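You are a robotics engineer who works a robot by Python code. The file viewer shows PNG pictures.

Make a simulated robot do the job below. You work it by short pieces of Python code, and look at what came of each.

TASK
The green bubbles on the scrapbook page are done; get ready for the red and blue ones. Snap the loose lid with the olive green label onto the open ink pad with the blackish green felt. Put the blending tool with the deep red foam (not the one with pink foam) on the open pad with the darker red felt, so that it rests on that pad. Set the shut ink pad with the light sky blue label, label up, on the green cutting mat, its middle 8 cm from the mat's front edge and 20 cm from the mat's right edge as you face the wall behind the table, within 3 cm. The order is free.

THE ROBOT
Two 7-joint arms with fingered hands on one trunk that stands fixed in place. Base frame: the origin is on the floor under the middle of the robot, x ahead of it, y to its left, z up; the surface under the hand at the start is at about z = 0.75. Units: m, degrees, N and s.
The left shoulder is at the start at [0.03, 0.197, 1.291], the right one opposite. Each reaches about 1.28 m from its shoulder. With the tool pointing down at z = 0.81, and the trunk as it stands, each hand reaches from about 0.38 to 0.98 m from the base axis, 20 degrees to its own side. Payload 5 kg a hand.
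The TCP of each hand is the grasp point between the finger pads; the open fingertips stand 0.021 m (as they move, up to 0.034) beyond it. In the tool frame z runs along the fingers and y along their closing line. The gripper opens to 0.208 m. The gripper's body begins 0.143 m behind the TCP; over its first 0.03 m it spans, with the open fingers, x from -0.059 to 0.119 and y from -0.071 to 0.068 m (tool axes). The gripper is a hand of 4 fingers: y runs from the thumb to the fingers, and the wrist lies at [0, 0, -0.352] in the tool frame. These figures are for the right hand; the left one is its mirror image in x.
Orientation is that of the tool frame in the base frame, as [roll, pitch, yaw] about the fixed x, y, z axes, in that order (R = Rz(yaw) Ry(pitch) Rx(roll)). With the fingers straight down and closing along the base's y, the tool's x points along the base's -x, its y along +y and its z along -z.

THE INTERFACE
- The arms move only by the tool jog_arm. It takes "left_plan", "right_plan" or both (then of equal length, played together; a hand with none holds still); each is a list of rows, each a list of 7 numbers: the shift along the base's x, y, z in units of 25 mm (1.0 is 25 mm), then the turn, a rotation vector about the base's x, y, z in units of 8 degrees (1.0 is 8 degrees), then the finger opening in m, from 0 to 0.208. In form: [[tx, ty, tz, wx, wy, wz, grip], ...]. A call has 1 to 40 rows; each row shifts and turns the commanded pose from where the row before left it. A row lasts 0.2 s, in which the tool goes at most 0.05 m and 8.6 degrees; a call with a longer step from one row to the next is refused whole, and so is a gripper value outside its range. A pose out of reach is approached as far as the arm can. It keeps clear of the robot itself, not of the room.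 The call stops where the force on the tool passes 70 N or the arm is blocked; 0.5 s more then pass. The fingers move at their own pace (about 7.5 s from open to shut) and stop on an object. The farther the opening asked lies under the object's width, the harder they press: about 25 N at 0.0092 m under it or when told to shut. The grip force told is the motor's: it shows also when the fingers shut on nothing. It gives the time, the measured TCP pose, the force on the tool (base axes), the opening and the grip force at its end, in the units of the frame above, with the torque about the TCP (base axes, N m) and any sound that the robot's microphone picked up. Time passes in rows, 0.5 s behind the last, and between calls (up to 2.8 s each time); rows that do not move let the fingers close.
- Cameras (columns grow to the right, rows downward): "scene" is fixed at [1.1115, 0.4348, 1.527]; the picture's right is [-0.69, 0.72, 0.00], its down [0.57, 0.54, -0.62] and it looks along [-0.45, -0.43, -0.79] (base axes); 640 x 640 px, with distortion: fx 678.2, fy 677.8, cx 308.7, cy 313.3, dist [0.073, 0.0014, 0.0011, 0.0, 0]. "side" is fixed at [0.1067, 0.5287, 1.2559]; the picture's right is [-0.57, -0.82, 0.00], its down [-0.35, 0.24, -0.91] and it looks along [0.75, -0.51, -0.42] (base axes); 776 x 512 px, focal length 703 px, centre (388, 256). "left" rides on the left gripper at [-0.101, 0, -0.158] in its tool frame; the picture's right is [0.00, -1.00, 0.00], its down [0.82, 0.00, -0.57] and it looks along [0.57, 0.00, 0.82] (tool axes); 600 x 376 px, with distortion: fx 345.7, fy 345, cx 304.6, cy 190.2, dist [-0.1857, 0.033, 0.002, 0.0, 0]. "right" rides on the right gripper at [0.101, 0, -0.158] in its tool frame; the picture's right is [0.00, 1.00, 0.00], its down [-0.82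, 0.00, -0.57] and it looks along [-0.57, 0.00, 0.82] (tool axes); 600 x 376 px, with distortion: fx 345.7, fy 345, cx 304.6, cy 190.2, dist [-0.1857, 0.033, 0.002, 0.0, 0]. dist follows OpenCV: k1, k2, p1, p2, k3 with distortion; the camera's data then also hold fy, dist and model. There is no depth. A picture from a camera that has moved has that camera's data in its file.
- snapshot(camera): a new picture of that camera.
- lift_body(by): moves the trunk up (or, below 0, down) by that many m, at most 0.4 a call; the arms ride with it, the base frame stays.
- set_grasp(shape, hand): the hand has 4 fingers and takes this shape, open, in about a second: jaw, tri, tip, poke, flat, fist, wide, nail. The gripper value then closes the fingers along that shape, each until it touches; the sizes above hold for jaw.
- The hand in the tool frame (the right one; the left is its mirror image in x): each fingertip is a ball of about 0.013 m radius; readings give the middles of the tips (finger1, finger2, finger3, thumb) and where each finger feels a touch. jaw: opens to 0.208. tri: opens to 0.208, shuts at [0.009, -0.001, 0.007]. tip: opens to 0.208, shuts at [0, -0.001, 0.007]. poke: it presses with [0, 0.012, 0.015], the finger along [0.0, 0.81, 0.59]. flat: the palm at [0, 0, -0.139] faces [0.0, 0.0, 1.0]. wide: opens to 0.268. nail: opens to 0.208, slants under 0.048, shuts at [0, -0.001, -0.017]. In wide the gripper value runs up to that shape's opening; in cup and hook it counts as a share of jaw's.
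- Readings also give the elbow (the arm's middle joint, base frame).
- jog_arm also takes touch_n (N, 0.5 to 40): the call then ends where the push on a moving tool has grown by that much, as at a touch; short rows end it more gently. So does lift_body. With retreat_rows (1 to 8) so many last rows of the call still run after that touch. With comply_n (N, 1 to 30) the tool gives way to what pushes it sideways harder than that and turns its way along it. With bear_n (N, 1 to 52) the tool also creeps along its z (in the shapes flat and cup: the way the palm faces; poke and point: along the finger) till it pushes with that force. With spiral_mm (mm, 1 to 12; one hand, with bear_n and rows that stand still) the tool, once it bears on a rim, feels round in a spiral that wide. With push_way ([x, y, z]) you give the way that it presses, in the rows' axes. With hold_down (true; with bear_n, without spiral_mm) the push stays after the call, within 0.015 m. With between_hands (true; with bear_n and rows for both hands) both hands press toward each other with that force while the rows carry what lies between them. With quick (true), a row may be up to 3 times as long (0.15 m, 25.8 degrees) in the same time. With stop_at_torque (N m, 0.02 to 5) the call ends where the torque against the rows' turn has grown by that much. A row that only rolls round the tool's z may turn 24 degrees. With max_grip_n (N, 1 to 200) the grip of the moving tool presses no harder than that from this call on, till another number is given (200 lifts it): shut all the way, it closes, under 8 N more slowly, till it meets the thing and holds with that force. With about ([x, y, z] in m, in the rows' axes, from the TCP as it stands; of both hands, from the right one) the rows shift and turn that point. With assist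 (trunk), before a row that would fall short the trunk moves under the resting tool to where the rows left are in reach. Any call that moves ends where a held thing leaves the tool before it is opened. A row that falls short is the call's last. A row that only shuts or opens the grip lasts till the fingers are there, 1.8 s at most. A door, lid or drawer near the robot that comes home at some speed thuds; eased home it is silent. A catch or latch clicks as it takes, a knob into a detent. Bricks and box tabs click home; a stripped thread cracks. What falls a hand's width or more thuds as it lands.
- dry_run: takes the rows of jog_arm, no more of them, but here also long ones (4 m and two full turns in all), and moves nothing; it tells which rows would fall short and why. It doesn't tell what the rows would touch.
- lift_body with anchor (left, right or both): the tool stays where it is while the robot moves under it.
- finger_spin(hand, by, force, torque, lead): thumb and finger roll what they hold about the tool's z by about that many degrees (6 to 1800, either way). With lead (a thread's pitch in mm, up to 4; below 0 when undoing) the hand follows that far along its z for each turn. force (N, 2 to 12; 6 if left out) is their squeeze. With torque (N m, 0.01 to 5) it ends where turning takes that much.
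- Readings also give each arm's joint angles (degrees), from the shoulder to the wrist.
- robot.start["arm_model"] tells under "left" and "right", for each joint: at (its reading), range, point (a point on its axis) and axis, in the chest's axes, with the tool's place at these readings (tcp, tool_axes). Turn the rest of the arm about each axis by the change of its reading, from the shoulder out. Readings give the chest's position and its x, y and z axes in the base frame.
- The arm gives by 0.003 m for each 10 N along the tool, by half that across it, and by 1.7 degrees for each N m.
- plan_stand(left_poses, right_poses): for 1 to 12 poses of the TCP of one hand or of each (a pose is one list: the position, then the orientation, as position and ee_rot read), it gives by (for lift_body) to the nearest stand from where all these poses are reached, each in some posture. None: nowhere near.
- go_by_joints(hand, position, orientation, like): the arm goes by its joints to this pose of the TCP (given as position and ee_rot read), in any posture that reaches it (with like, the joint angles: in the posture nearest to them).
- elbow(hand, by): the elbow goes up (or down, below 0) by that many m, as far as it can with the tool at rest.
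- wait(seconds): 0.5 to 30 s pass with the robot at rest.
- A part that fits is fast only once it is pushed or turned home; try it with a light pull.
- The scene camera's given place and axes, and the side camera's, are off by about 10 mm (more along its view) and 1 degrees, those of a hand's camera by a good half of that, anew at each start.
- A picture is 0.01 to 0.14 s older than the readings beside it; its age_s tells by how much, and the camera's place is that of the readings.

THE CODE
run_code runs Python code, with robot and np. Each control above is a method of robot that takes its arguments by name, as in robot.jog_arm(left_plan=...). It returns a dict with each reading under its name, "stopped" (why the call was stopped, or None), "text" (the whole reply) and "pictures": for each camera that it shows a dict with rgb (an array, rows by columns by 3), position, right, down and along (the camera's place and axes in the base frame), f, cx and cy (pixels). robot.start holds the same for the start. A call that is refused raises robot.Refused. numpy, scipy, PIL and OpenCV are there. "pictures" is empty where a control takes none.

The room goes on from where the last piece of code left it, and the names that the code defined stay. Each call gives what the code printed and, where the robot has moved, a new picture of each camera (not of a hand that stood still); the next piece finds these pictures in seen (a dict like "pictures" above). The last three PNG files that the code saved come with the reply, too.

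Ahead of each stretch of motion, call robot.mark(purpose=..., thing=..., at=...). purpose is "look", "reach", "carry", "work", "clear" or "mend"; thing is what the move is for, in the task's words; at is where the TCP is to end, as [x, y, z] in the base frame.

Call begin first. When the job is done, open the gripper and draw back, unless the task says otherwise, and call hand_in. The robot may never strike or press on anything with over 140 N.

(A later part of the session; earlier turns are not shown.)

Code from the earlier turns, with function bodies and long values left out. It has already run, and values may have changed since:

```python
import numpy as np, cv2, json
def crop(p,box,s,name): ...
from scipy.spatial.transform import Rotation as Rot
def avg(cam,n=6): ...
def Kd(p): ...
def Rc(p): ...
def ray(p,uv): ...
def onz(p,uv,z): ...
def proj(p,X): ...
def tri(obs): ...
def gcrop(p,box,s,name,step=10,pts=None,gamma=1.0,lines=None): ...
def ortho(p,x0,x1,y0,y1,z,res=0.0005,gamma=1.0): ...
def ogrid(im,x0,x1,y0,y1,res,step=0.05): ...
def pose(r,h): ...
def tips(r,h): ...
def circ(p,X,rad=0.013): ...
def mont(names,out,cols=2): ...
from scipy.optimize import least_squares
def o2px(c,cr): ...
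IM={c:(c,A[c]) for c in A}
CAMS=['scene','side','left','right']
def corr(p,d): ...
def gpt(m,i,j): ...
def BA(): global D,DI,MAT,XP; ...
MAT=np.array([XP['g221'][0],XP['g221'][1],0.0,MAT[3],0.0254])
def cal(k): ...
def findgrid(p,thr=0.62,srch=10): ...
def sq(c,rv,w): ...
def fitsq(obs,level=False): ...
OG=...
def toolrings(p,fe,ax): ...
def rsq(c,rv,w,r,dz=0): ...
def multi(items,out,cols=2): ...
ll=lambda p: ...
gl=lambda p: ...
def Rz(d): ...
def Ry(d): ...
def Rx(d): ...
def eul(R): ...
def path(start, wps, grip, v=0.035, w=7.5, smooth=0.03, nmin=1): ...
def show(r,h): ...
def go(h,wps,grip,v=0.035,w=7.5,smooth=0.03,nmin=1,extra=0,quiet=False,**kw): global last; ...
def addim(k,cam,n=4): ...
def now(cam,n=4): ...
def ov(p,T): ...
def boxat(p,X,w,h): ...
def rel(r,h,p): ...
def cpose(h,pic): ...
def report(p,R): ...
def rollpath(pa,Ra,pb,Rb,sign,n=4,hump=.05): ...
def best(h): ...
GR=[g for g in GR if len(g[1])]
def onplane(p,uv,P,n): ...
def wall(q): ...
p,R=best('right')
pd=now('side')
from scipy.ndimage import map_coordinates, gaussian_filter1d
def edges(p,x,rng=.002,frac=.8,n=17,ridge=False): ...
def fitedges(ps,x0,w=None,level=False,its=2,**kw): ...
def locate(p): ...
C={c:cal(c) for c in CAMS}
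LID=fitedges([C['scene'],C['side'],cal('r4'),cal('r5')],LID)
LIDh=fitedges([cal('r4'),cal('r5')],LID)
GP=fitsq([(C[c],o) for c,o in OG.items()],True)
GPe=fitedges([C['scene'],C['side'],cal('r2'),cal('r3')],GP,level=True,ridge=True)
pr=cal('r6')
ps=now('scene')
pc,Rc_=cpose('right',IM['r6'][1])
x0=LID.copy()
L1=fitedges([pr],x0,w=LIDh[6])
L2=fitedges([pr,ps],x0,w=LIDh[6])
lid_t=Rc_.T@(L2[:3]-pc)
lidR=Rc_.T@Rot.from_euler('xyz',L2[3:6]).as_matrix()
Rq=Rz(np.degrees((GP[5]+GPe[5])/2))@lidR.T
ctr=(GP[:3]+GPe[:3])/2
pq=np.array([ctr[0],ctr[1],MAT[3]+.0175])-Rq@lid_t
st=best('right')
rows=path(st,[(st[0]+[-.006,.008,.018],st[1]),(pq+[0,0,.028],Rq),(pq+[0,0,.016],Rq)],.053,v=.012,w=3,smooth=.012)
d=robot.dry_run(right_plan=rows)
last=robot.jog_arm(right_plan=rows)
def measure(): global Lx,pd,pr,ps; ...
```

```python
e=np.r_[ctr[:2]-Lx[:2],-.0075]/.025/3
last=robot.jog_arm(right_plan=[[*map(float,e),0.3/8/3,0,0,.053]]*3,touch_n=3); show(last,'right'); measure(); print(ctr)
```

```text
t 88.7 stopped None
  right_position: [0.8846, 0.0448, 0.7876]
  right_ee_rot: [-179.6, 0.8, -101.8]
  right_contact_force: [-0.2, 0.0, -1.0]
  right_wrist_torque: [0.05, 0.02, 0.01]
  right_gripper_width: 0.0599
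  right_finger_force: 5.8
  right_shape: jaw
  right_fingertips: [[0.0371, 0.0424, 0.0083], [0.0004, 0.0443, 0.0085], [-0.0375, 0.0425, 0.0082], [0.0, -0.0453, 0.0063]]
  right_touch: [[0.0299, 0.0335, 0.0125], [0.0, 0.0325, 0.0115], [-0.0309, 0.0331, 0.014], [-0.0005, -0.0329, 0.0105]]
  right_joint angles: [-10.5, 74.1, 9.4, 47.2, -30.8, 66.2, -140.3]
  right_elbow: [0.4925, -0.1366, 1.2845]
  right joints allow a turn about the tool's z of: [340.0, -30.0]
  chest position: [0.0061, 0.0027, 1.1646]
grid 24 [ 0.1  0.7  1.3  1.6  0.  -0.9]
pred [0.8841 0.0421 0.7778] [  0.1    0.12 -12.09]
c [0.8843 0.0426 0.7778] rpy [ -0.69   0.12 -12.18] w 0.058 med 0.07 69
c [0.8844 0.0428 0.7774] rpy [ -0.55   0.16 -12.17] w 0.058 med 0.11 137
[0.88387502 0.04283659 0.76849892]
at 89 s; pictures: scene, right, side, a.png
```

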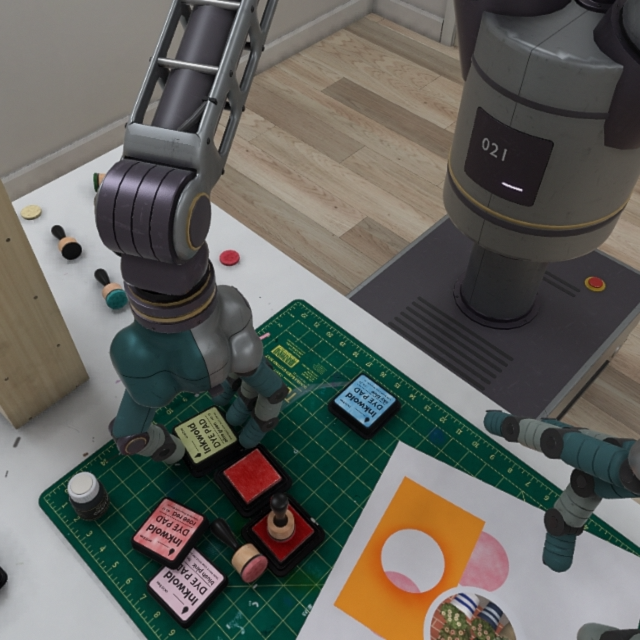

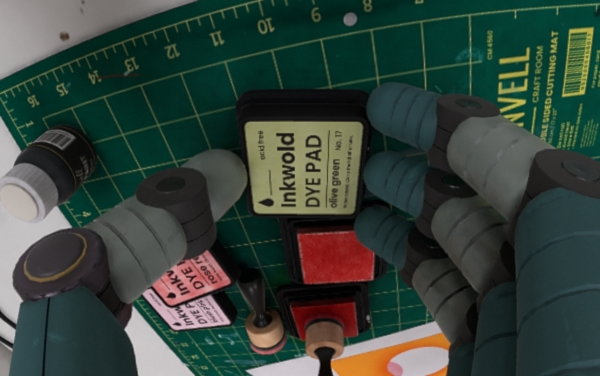

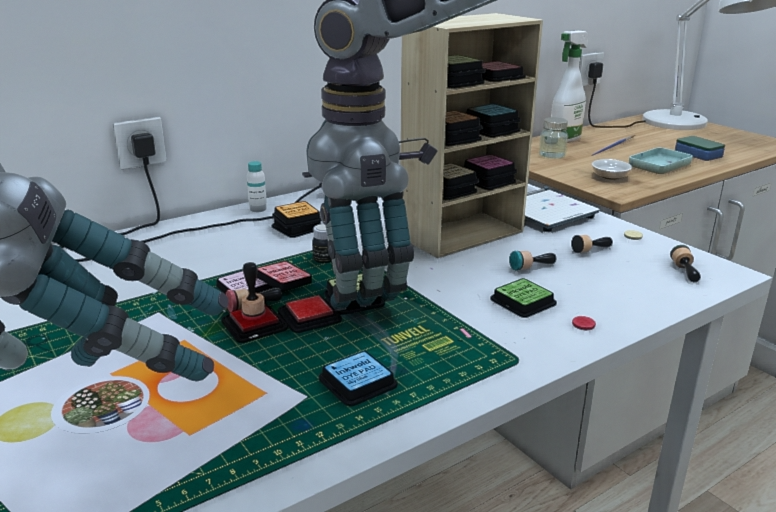

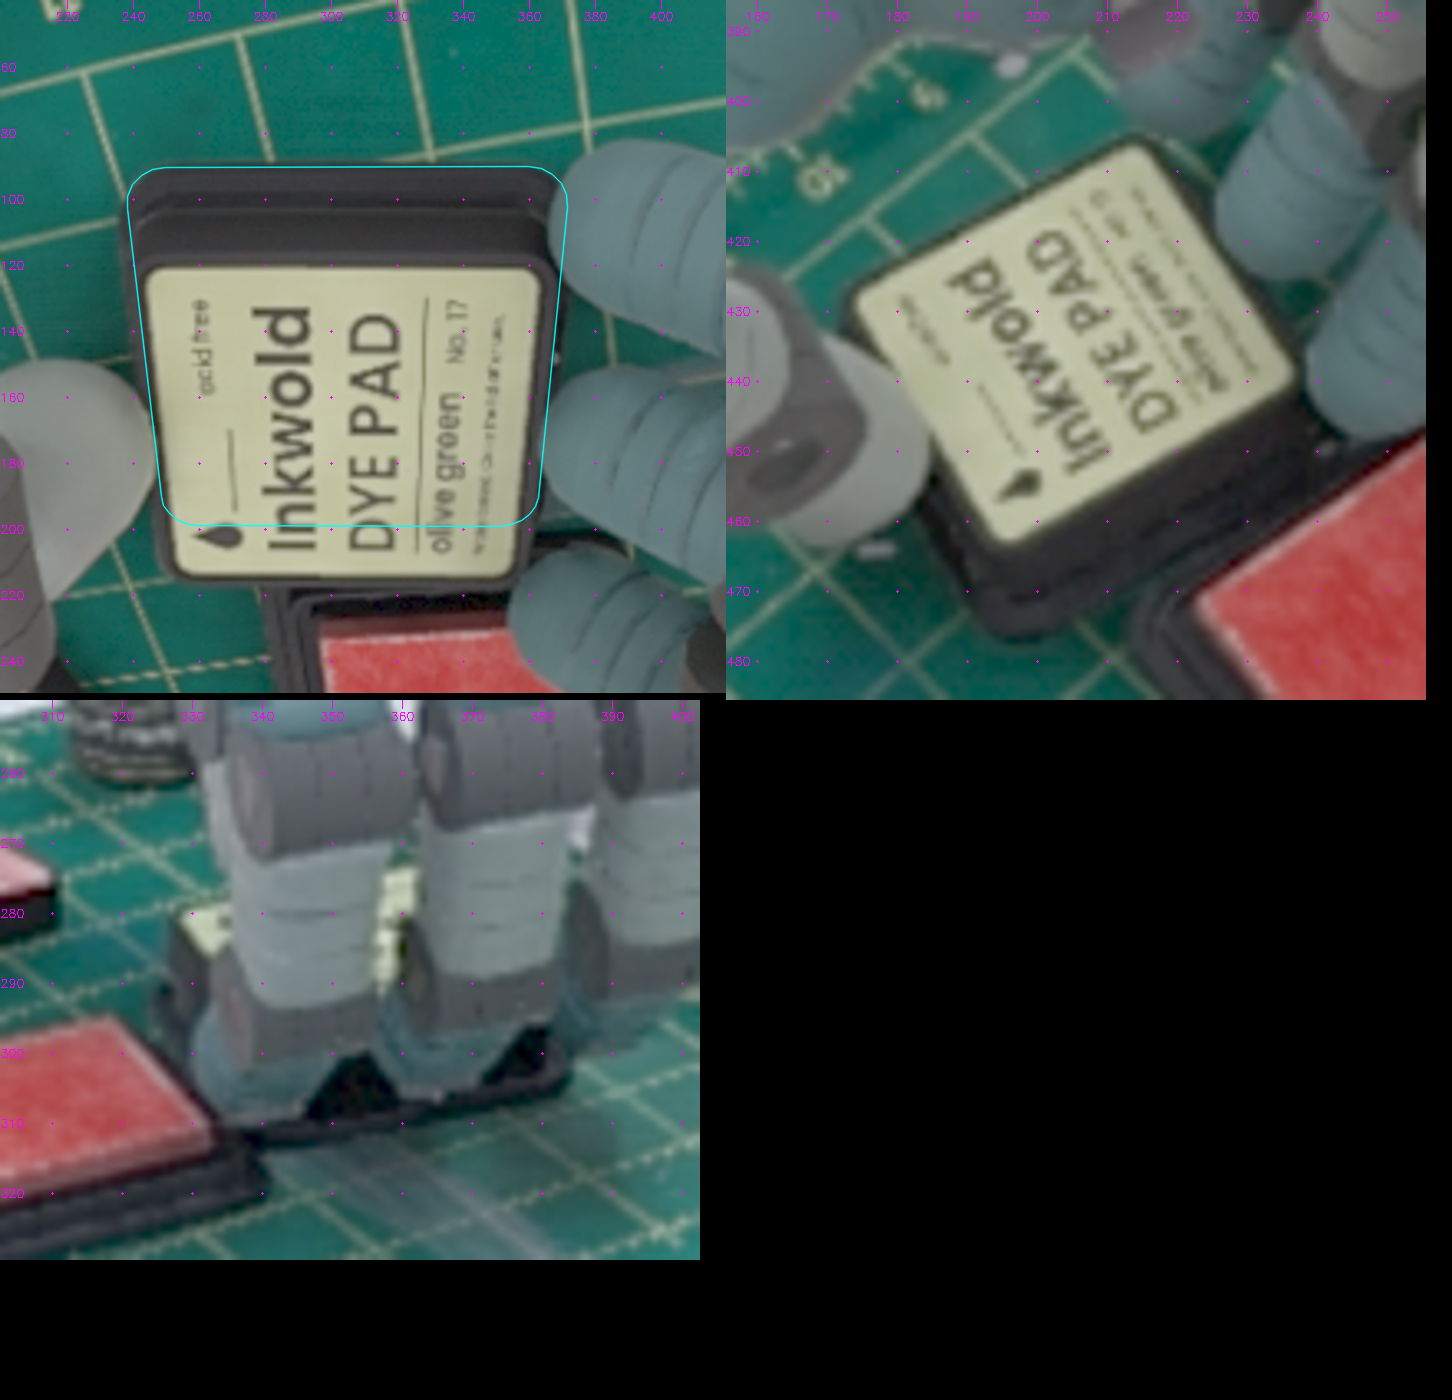

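```python
last=robot.jog_arm(right_plan=[[0,0,-.001/.025,0,0,0,.053]]*11,touch_n=4); show(last,'right'); measure(); print(best('right')[0])
Bx=fitedges([ps,pd],np.r_[.705,.15,.7705,0,0,0,.058],level=True)
```

```text
t 90.5 stopped stopped in row 7 (right hand): the force on the tool changed by as much as was asked; the commanded pose now lies on the row's line, as far along as the tool got
  right_position: [0.8831, 0.043, 0.7848]
  right_ee_rot: [-179.6, 0.8, -101.8]
  right_contact_force: [0.6, -0.4, 0.1]
  right_wrist_torque: [0.0, -0.01, -0.01]
  right_gripper_width: 0.0602
  right_finger_force: 5.3
  right_shape: jaw
  right_fingertips: [[0.0371, 0.0424, 0.0083], [0.0, 0.0432, 0.0091], [-0.0375, 0.0425, 0.0082], [0.0, -0.0453, 0.0063]]
  right_touch: [[0.0307, 0.0342, 0.0131], [-0.0002, 0.0331, 0.0113], [-0.0326, 0.0344, 0.0138], [0.0007, -0.0325, 0.0113]]
  right_joint angles: [-10.3, 73.9, 9.3, 48.0, -30.8, 65.6, -140.2]
  right_elbow: [0.4955, -0.1421, 1.2828]
  right joints allow a turn about the tool's z of: [340.0, -40.0]
  chest position: [0.006, 0.0027, 1.1646]
  stopped in row 7 (right hand): the force on the tool changed by as much as was asked; the commanded pose now lies on the row's line, as far along as the tool got
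grid 24 [ 0.6 -0.   0.2  2.   0.1  0.5]
pred [0.8834 0.0416 0.774 ] [  0.2    0.06 -12.03]
c [0.8826 0.0409 0.7742] rpy [  0.85   0.29 -12.18] w 0.058 med 0.07 69
c [0.8827 0.0411 0.7738] rpy [  0.91   0.16 -12.23] w 0.058 med 0.11 137
[0.88305892 0.0421259  0.78466362]
c [0.7048 0.1509 0.7709] rpy [-0.  -0.   0.7] w 0.0588 med 0.08 138
at 91 s; pictures: scene, right, side, a.png
```

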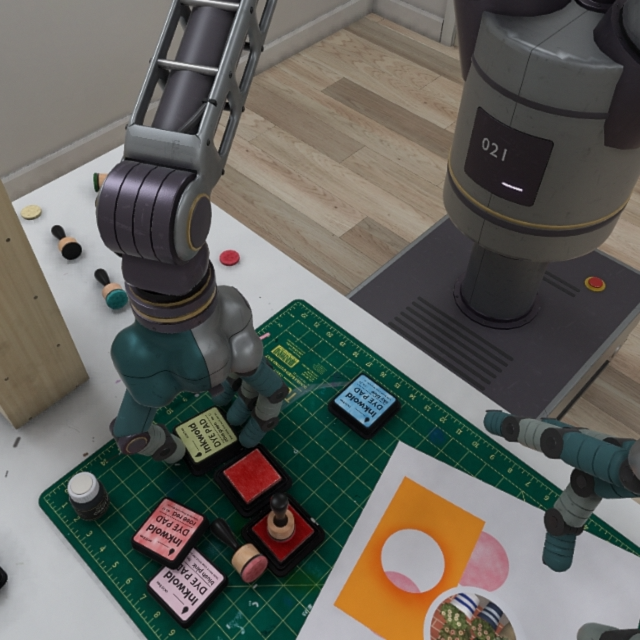

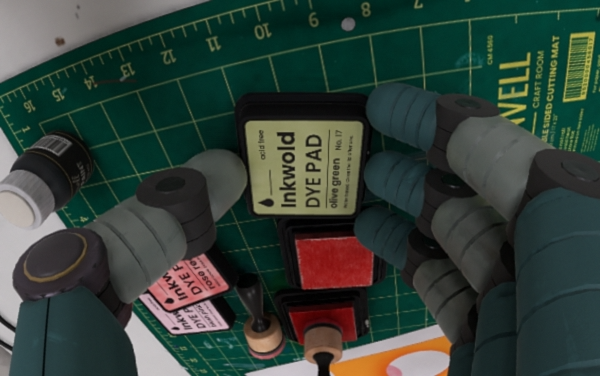

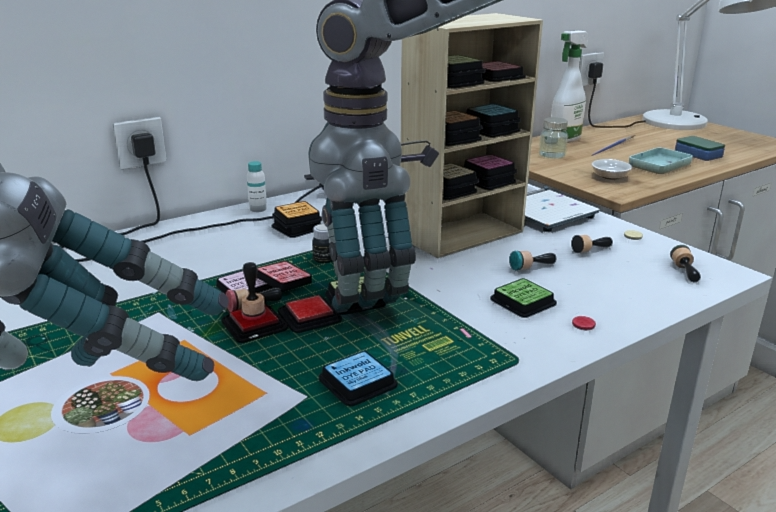

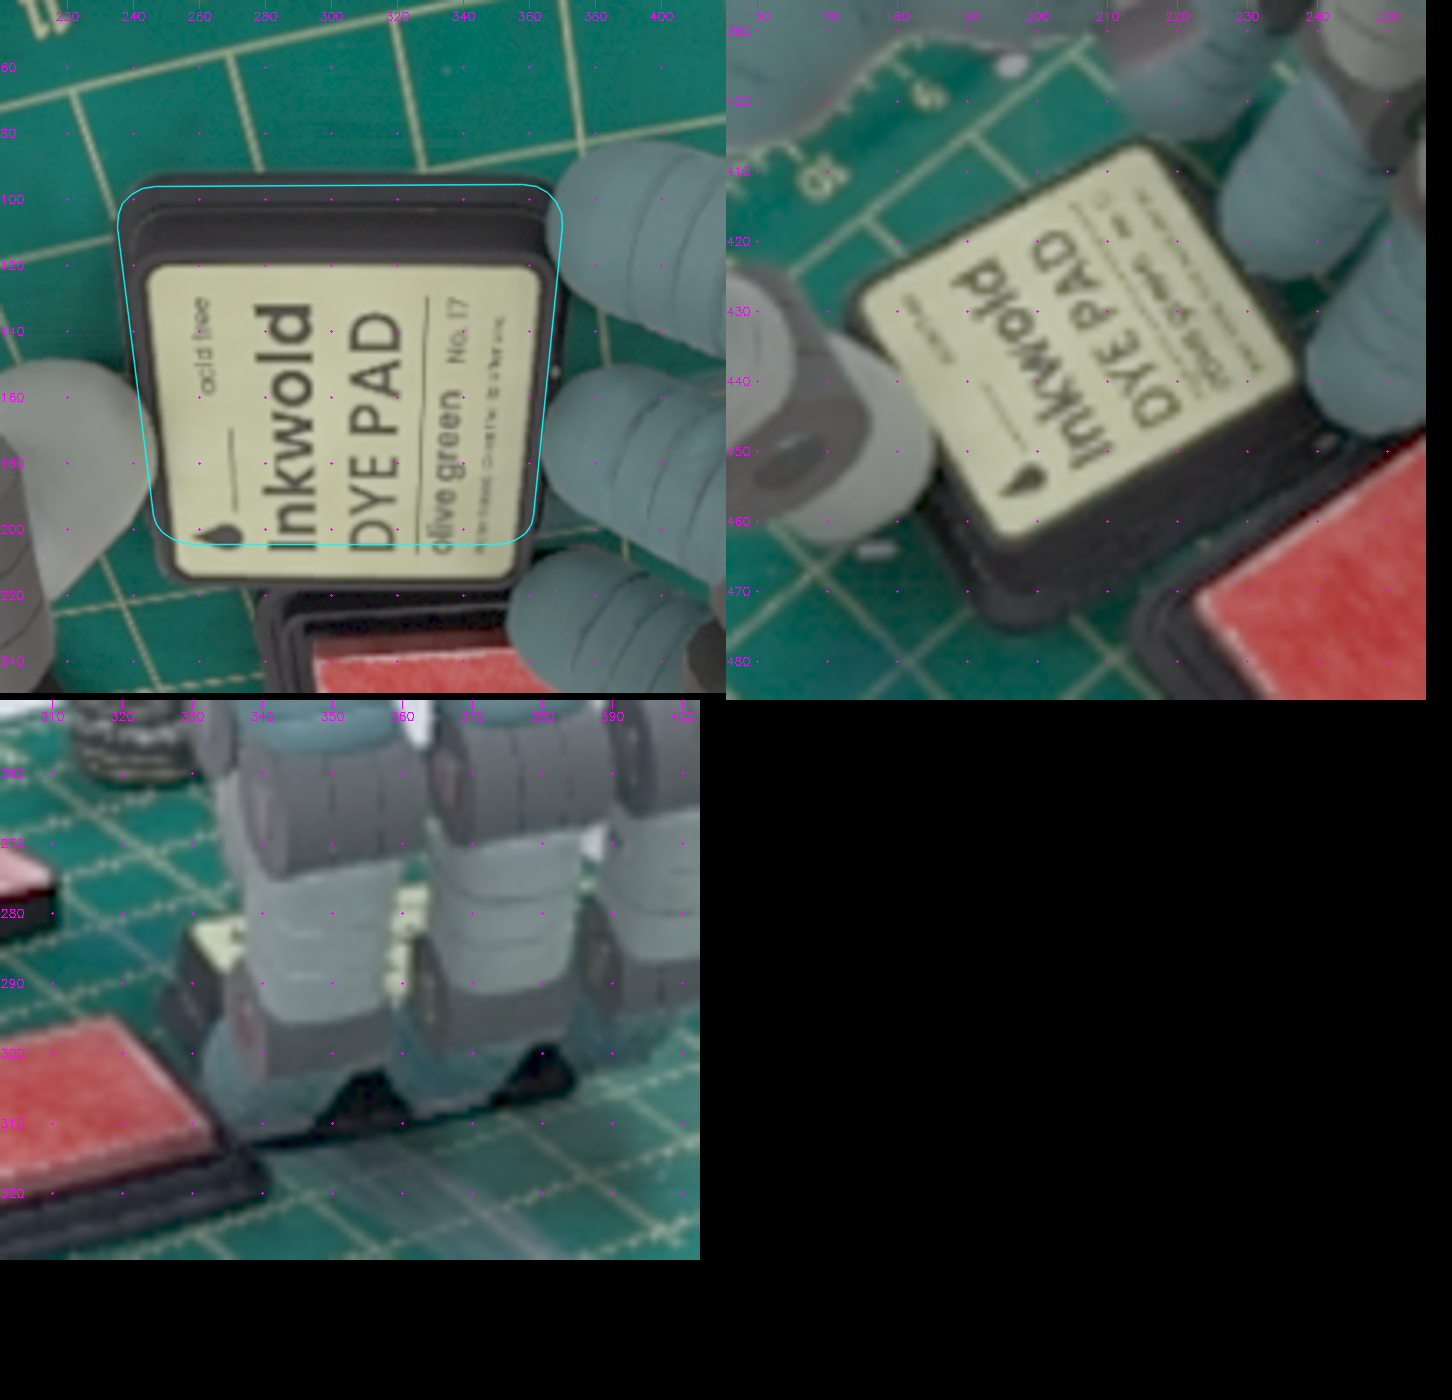

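```python
robot.mark(purpose='work',thing='loose lid with the olive green label',at=[0.883,0.042,0.781])
last=robot.jog_arm(right_plan=[[0,0,0,0,0,0,.050]]*8,max_grip_n=18,bear_n=18); show(last,'right'); measure(); print(best('right')[0])
```

```text
t 92.9 stopped None
  right_position: [0.8837, 0.0433, 0.7813]
  right_ee_rot: [179.7, 1.6, -101.6]
  right_contact_force: [-3.0, -3.0, 17.7]
  right_mean force: [-2.89, -3.25, 17.5]
  right_wrist_torque: [0.48, 0.49, 0.16]
  right_gripper_width: 0.0607
  right_finger_force: 4.9
  right_shape: jaw
  right_fingertips: [[0.0371, 0.0424, 0.0083], [0.0, 0.0432, 0.0091], [-0.0374, 0.041, 0.0071], [-0.0002, -0.045, 0.0043]]
  right_touch: [[0.0298, 0.0337, 0.012], [-0.0002, 0.0334, 0.012], [-0.0428, 0.0386, 0.0209], [-0.0001, -0.034, 0.0094]]
  right_joint angles: [-9.8, 74.7, 9.9, 46.7, -30.4, 66.2, -141.4]
  right_elbow: [0.4967, -0.1444, 1.2734]
  right joints allow a turn about the tool's z of: [340.0, -40.0]
  chest position: [0.0035, 0.0014, 1.1648]
grid 26 [ 0.5 -0.3  1.2  0.3  0.9  0.5]
pred [0.8836 0.0422 0.7722] [  0.84   0.59 -11.73]
c [0.8826 0.0421 0.7726] rpy [  0.24  -0.37 -11.94] w 0.058 med 0.08 69
c [0.8827 0.0424 0.7722] rpy [  0.37  -0.27 -11.91] w 0.058 med 0.1 137
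[0.88346313 0.04256047 0.7822732 ]
at 93 s; pictures: scene, side, a.png
```

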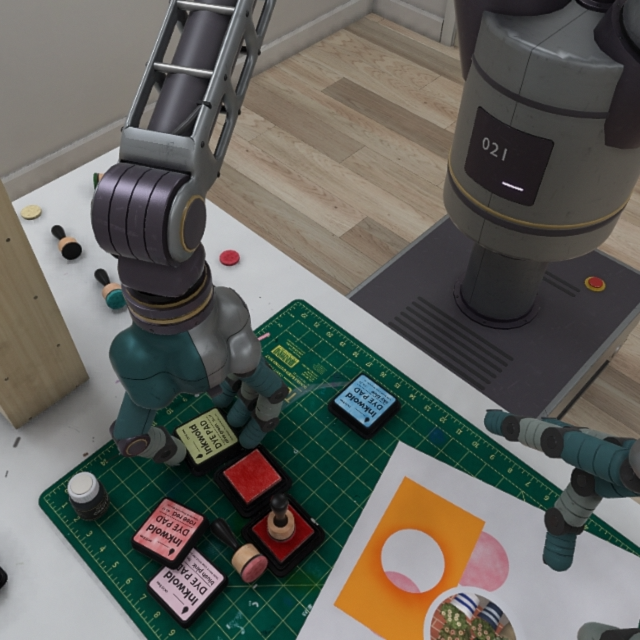

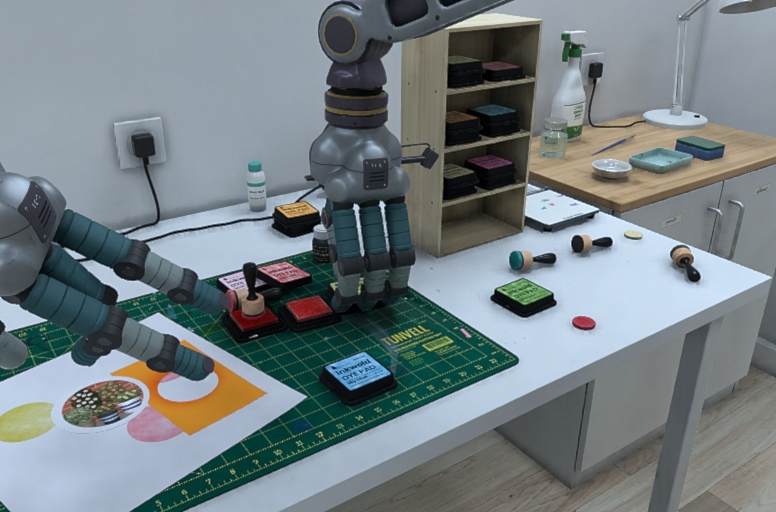

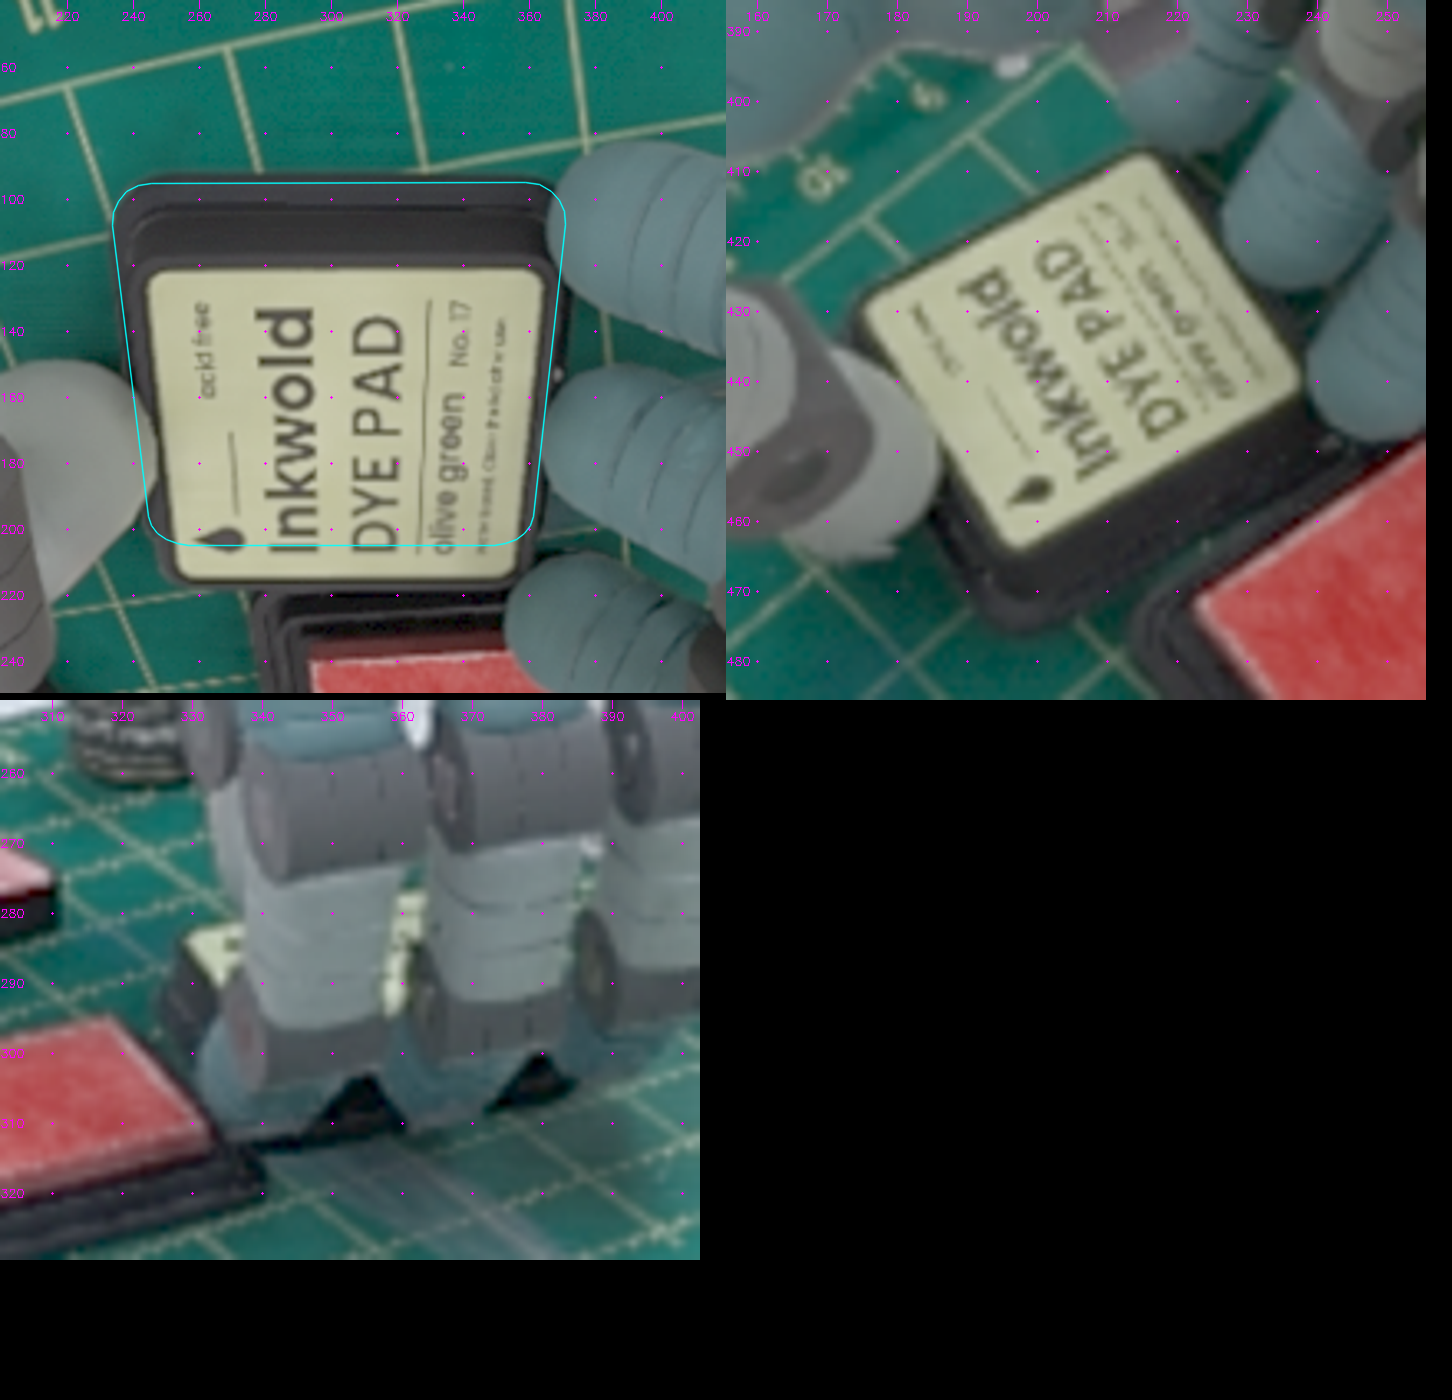

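```python
robot.mark(purpose='work',thing='loose lid with the olive green label',at=[0.880,0.043,0.795])
rows=[[0]*6+[.069]]+[[0,0,z/.025,0,0,0,.069] for z in (.006,.010,.008)]+[[-.001/.025,0,.002/.025,0,0,0,.069],[-.001/.025,0,0,0,0,0,.014]]+[[0]*6+[.014]]
last=robot.jog_arm(right_plan=rows); show(last,'right'); p,R=best('right'); print(p,eul(R))
pr=locate(now('right'));ps=now('scene');pd=now('side')
multi([(pr,(200,40,420,250),3.3,dict(step=20,gamma=.5,lines=[proj(pr,rsq(Lx[:3],Lx[3:6],.058,.003))])),(ps,boxat(ps,ctr,100,100),7,dict(gamma=.5)),(pd,boxat(pd,ctr,100,80),7,dict(gamma=.5))],'a.png')
```

```text
t 95.5 stopped None
  right_position: [0.8813, 0.0423, 0.7976]
  right_ee_rot: [-179.6, 0.9, -102.1]
  right_contact_force: [-0.4, -0.3, -1.0]
  right_wrist_torque: [-0.01, 0.01, -0.02]
  right_gripper_width: 0.02
  right_finger_force: 0.5
  right_shape: jaw
  right_fingertips: [[0.0368, 0.0216, 0.0086], [-0.0003, 0.0223, 0.0081], [-0.0367, 0.0239, 0.0081], [0.0001, -0.0257, 0.0062]]
  right_joint angles: [-10.5, 72.7, 9.5, 48.9, -30.7, 65.9, -139.8]
  right_elbow: [0.4886, -0.1462, 1.2917]
  right joints allow a turn about the tool's z of: [340.0, -40.0]
  chest position: [0.0067, 0.0018, 1.1651]
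  heard: snap
[0.88160899 0.04281149 0.79723287] [-179.59, 0.99, -102.27]
grid 26 [-0.1 -0.3 -0.6  1.1  2.   0.2]
at 96 s; pictures: scene, right, side, a.png
```

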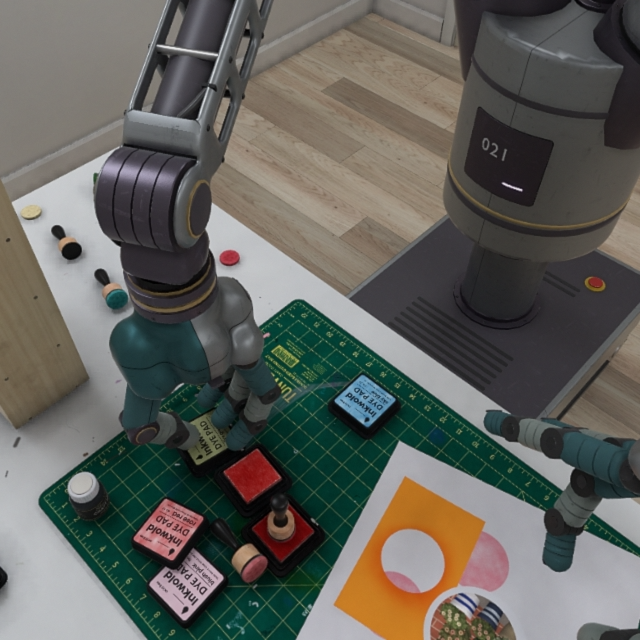

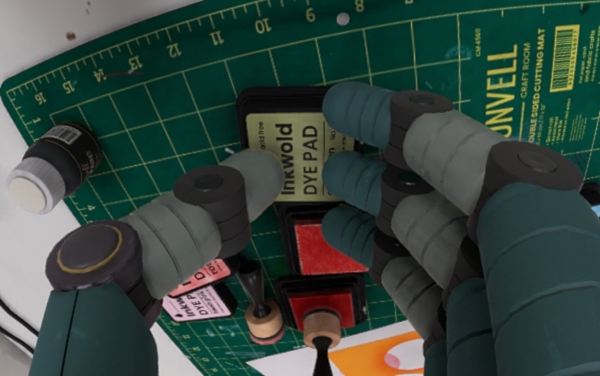

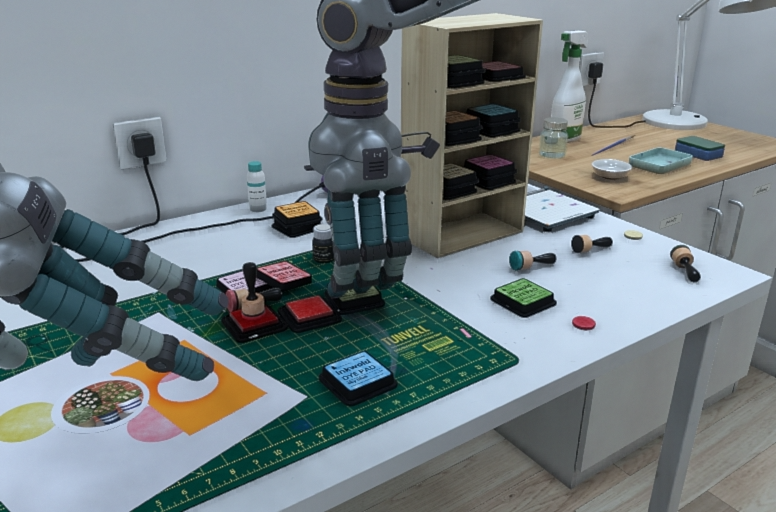

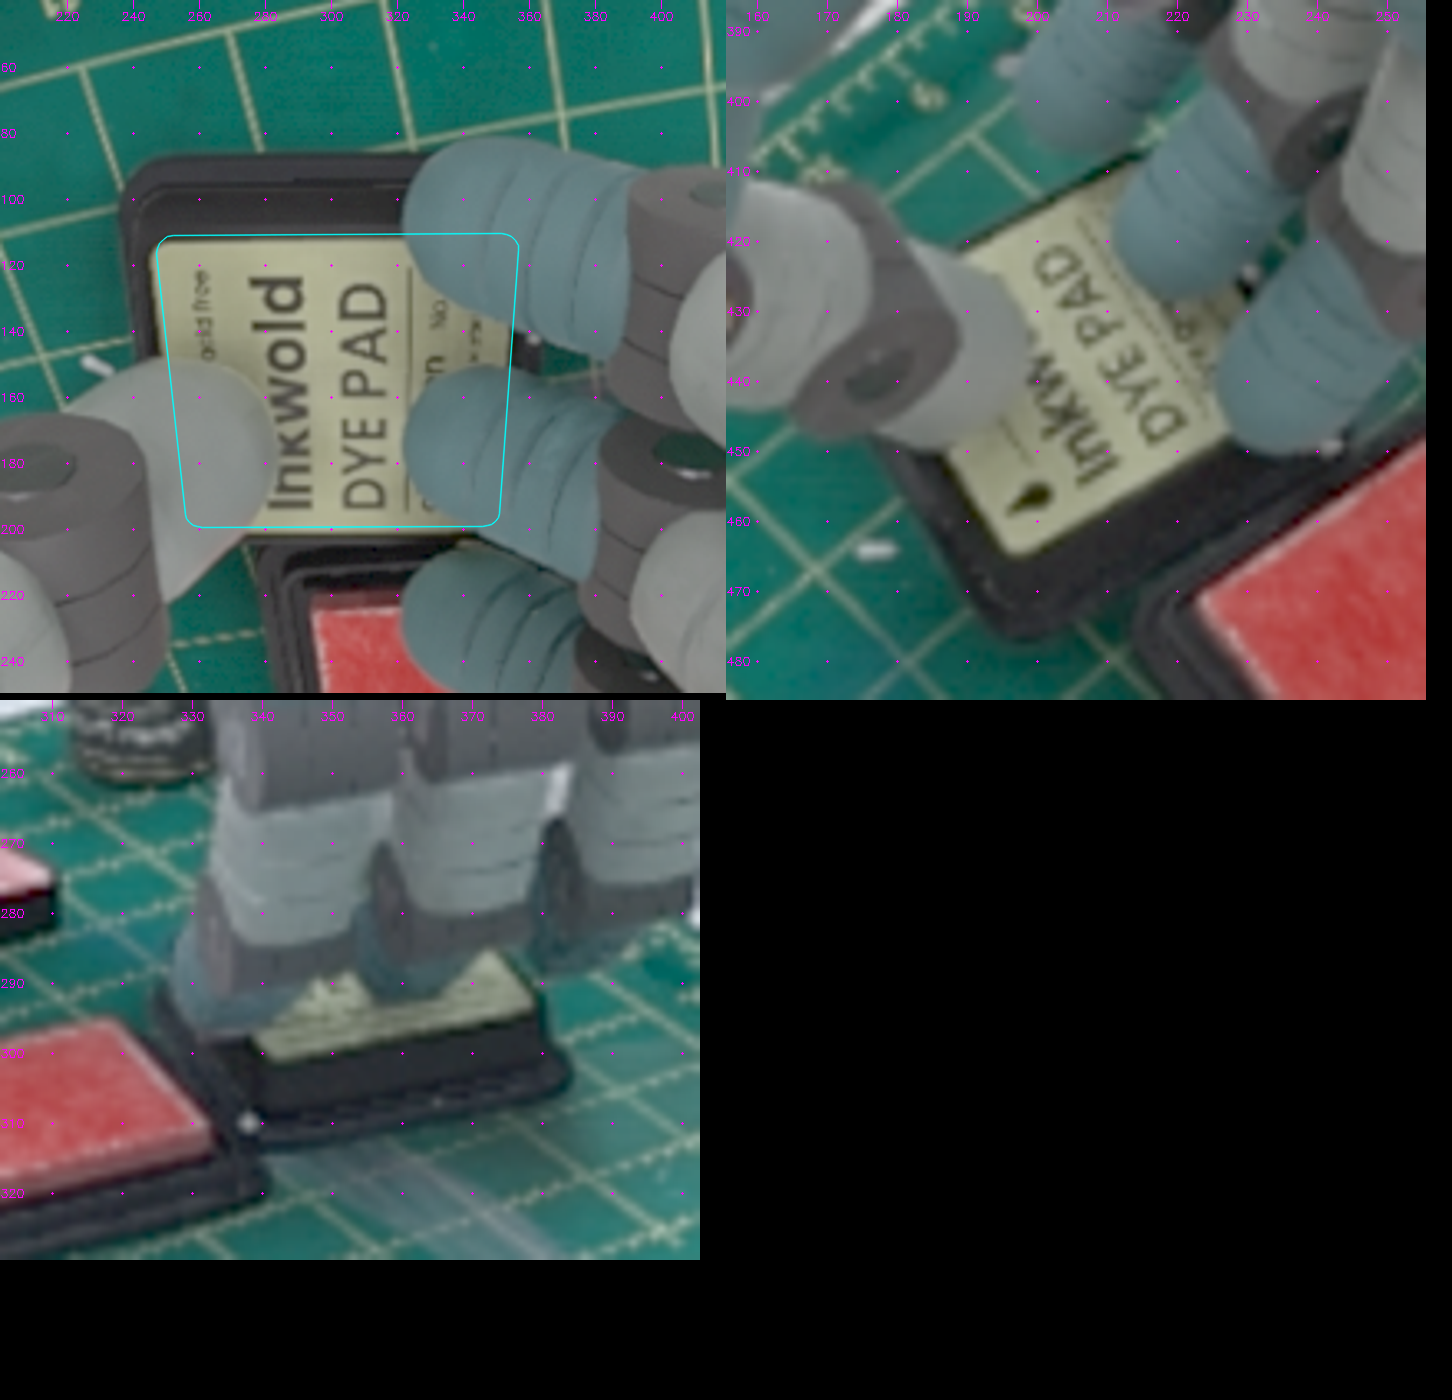

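```python
robot.mark(purpose='work',thing='loose lid with the olive green label',at=[0.881,0.043,0.793])
last=robot.jog_arm(right_plan=[[0,0,-.0008/.025,-.8/8/2,0.3/8/2,0,.014]]*2+[[0]*6+[.014]]*6,bear_n=20); show(last,'right'); p,R=best('right'); print(p,eul(R))
pr=locate(now('right'));ps=now('scene');pd=now('side')
multi([(pr,(200,40,420,250),3.3,dict(step=20,gamma=.5)),(ps,boxat(ps,ctr,100,100),7,dict(gamma=.5)),(pd,boxat(pd,ctr,100,80),7,dict(gamma=.5))],'a.png')
```

```text
t 97.3 stopped None
  right_position: [0.8808, 0.0431, 0.7942]
  right_ee_rot: [-179.5, 0.2, -102.0]
  right_contact_force: [-2.1, -2.2, 21.3]
  right_mean force: [-2.49, -1.19, 20.46]
  right_wrist_torque: [-0.08, -0.02, 0.04]
  right_gripper_width: 0.012
  right_finger_force: 0.2
  right_shape: jaw
  right_fingertips: [[0.0374, 0.0193, 0.0079], [0.0005, 0.0192, 0.0073], [-0.0372, 0.0207, 0.0081], [0.0003, -0.0214, 0.006]]
  right_touch: [[0.0302, 0.0172, 0.0233], [0.0019, 0.0169, 0.0234], [-0.0317, 0.016, 0.0234], [0.0027, -0.023, 0.0239]]
  right_joint angles: [-11.0, 73.8, 9.2, 47.3, -31.0, 66.9, -139.8]
  right_elbow: [0.4891, -0.1378, 1.2875]
  right joints allow a turn about the tool's z of: [340.0, -40.0]
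  chest position: [0.0055, 0.0027, 1.1664]
[0.88180345 0.0431851  0.79563632] [-179.49, 0.23, -102.17]
grid 23 [ 0.2 -0.9  0.7  1.6  1.5  0.1]
at 97 s; pictures: scene, right, side, a.png
```

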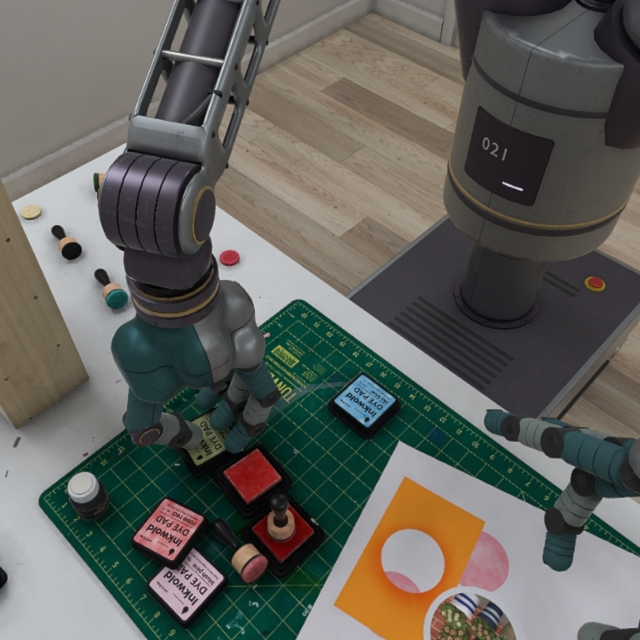

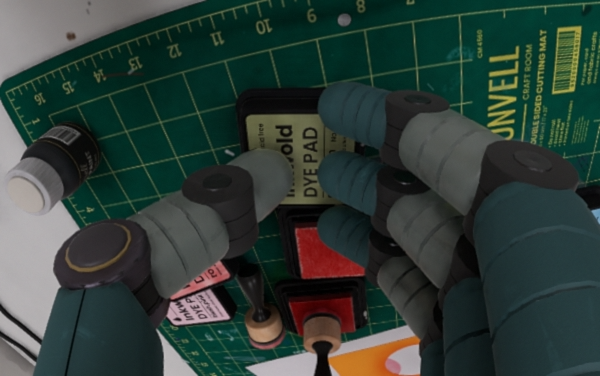

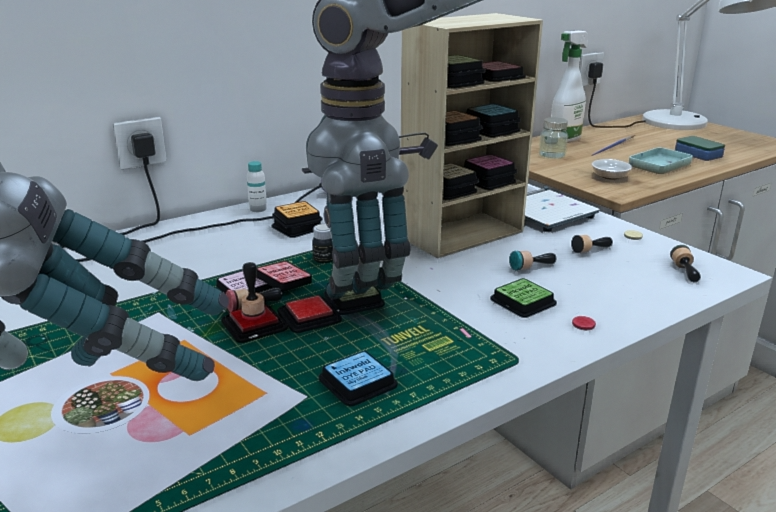

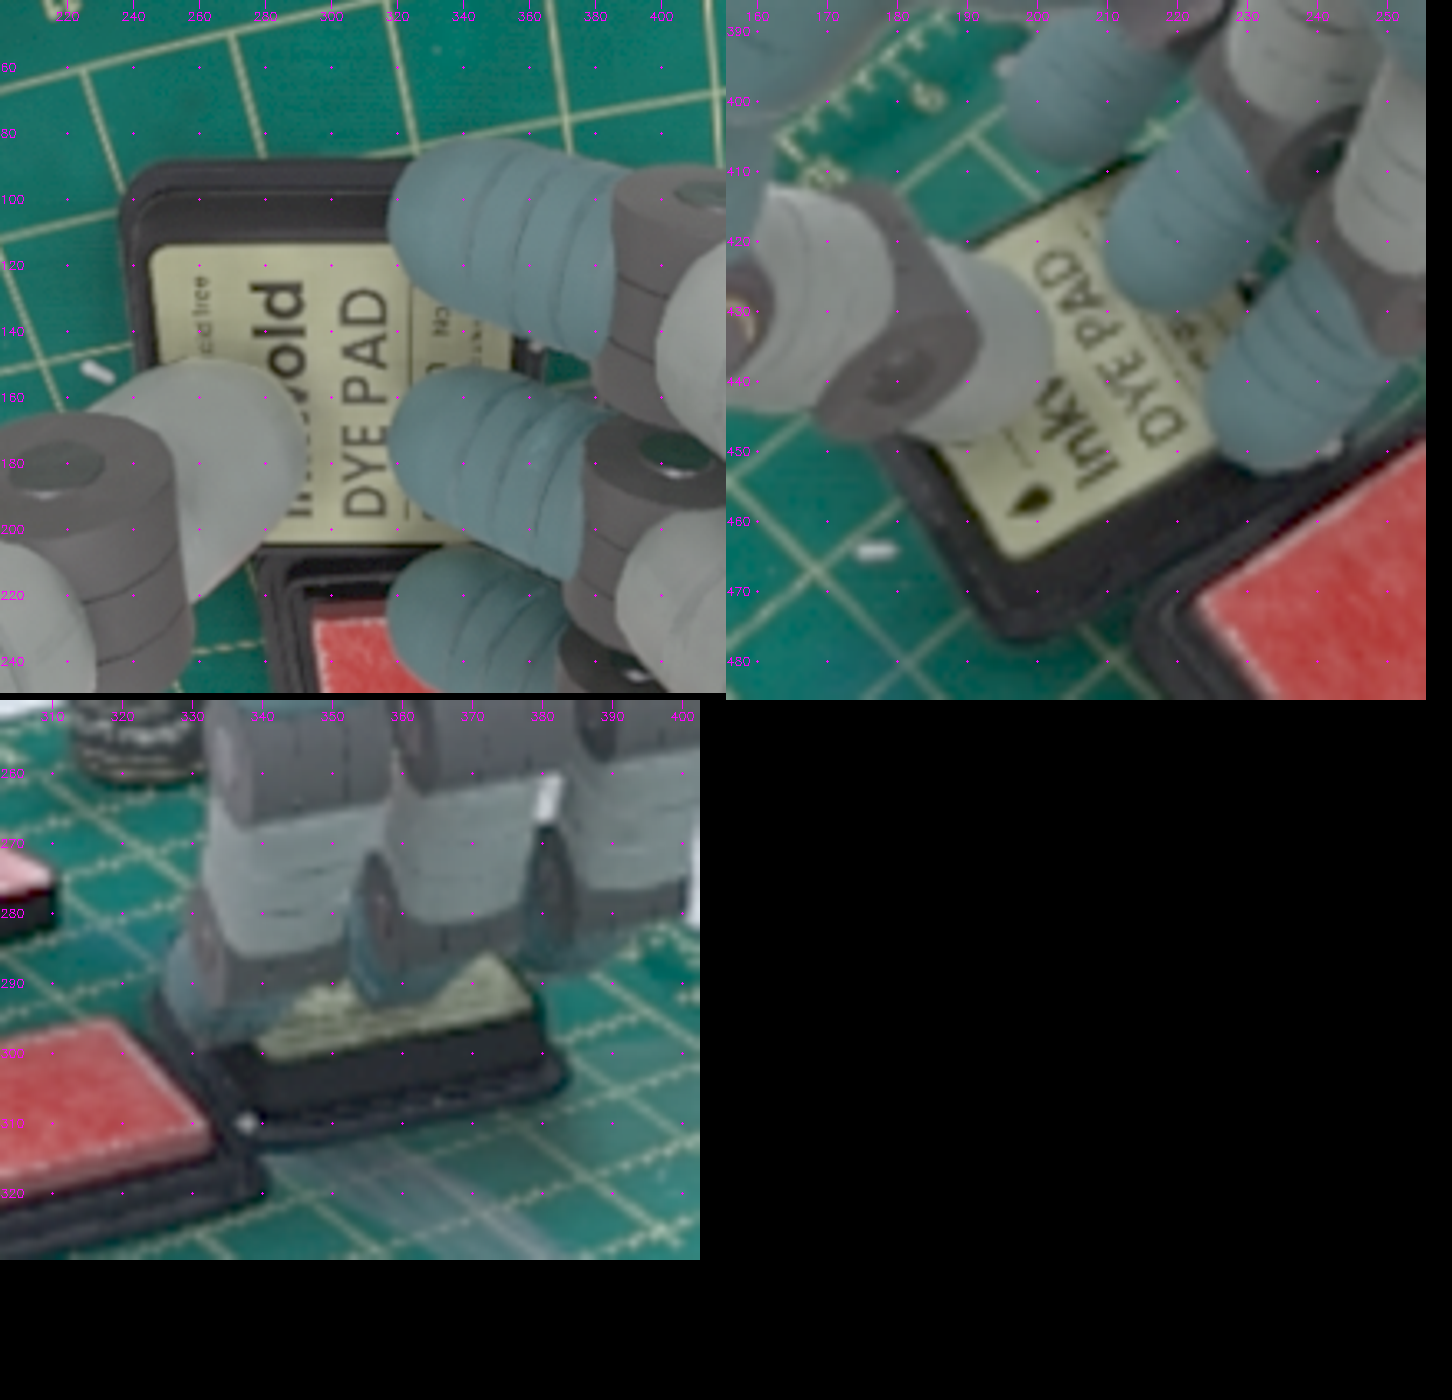

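```python
robot.mark(purpose='work',thing='loose lid with the olive green label',at=[0.883,0.043,0.783])
rows=[[0,0,z/.025,0,0,0,.014] for z in (.005,.006)]+[[.001/.025,0,.003/.025,0,0,0,.073]]+[[0]*6+[.073]]
last=robot.jog_arm(right_plan=rows); show(last,'right'); p,R=best('right'); print(p,eul(R))
pr=locate(now('right'));ps=now('scene');pd=now('side')
x0=np.r_[.8835,.043,.771,0,0,GP[5],.058]
Lh=fitedges([pr],x0,w=.058); Lh=fitedges([pr,ps],x0,w=.058)
multi([(pr,(200,40,420,250),3.3,dict(step=20,gamma=.5)),(ps,boxat(ps,ctr,100,100),7,dict(gamma=.5)),(pd,boxat(pd,ctr,100,80),7,dict(gamma=.5))],'a.png')
```

```text
t 98.6 stopped None
  right_position: [0.8821, 0.0437, 0.8006]
  right_ee_rot: [-179.8, 0.1, -102.0]
  right_contact_force: [0.0, 0.1, -0.3]
  right_wrist_torque: [-0.02, 0.02, -0.02]
  right_gripper_width: 0.0721
  right_finger_force: 0.1
  right_shape: jaw
  right_fingertips: [[0.0372, 0.0492, 0.0092], [0.0, 0.0486, 0.0089], [-0.0374, 0.0496, 0.0085], [-0.0002, -0.0512, 0.0061]]
  right_joint angles: [-11.0, 73.4, 9.3, 47.3, -30.9, 67.5, -139.9]
  right_elbow: [0.4924, -0.1385, 1.2895]
  right joints allow a turn about the tool's z of: [340.0, -40.0]
  chest position: [0.0049, 0.0019, 1.1644]
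[0.88280806 0.04352777 0.80101136] [-179.74, 0.08, -102.18]
grid 27 [ 0.9 -1.3  0.3 -0.5  2.   0.5]
c [0.8857 0.0486 0.7616] rpy [  7.86  -1.7  -12.6 ] w 0.058 med 0.18 60
c [0.8861 0.0431 0.7723] rpy [ 2.800e-01 -1.000e-02 -1.156e+01] w 0.058 med 0.12 137
at 99 s; pictures: scene, right, side, a.png
```

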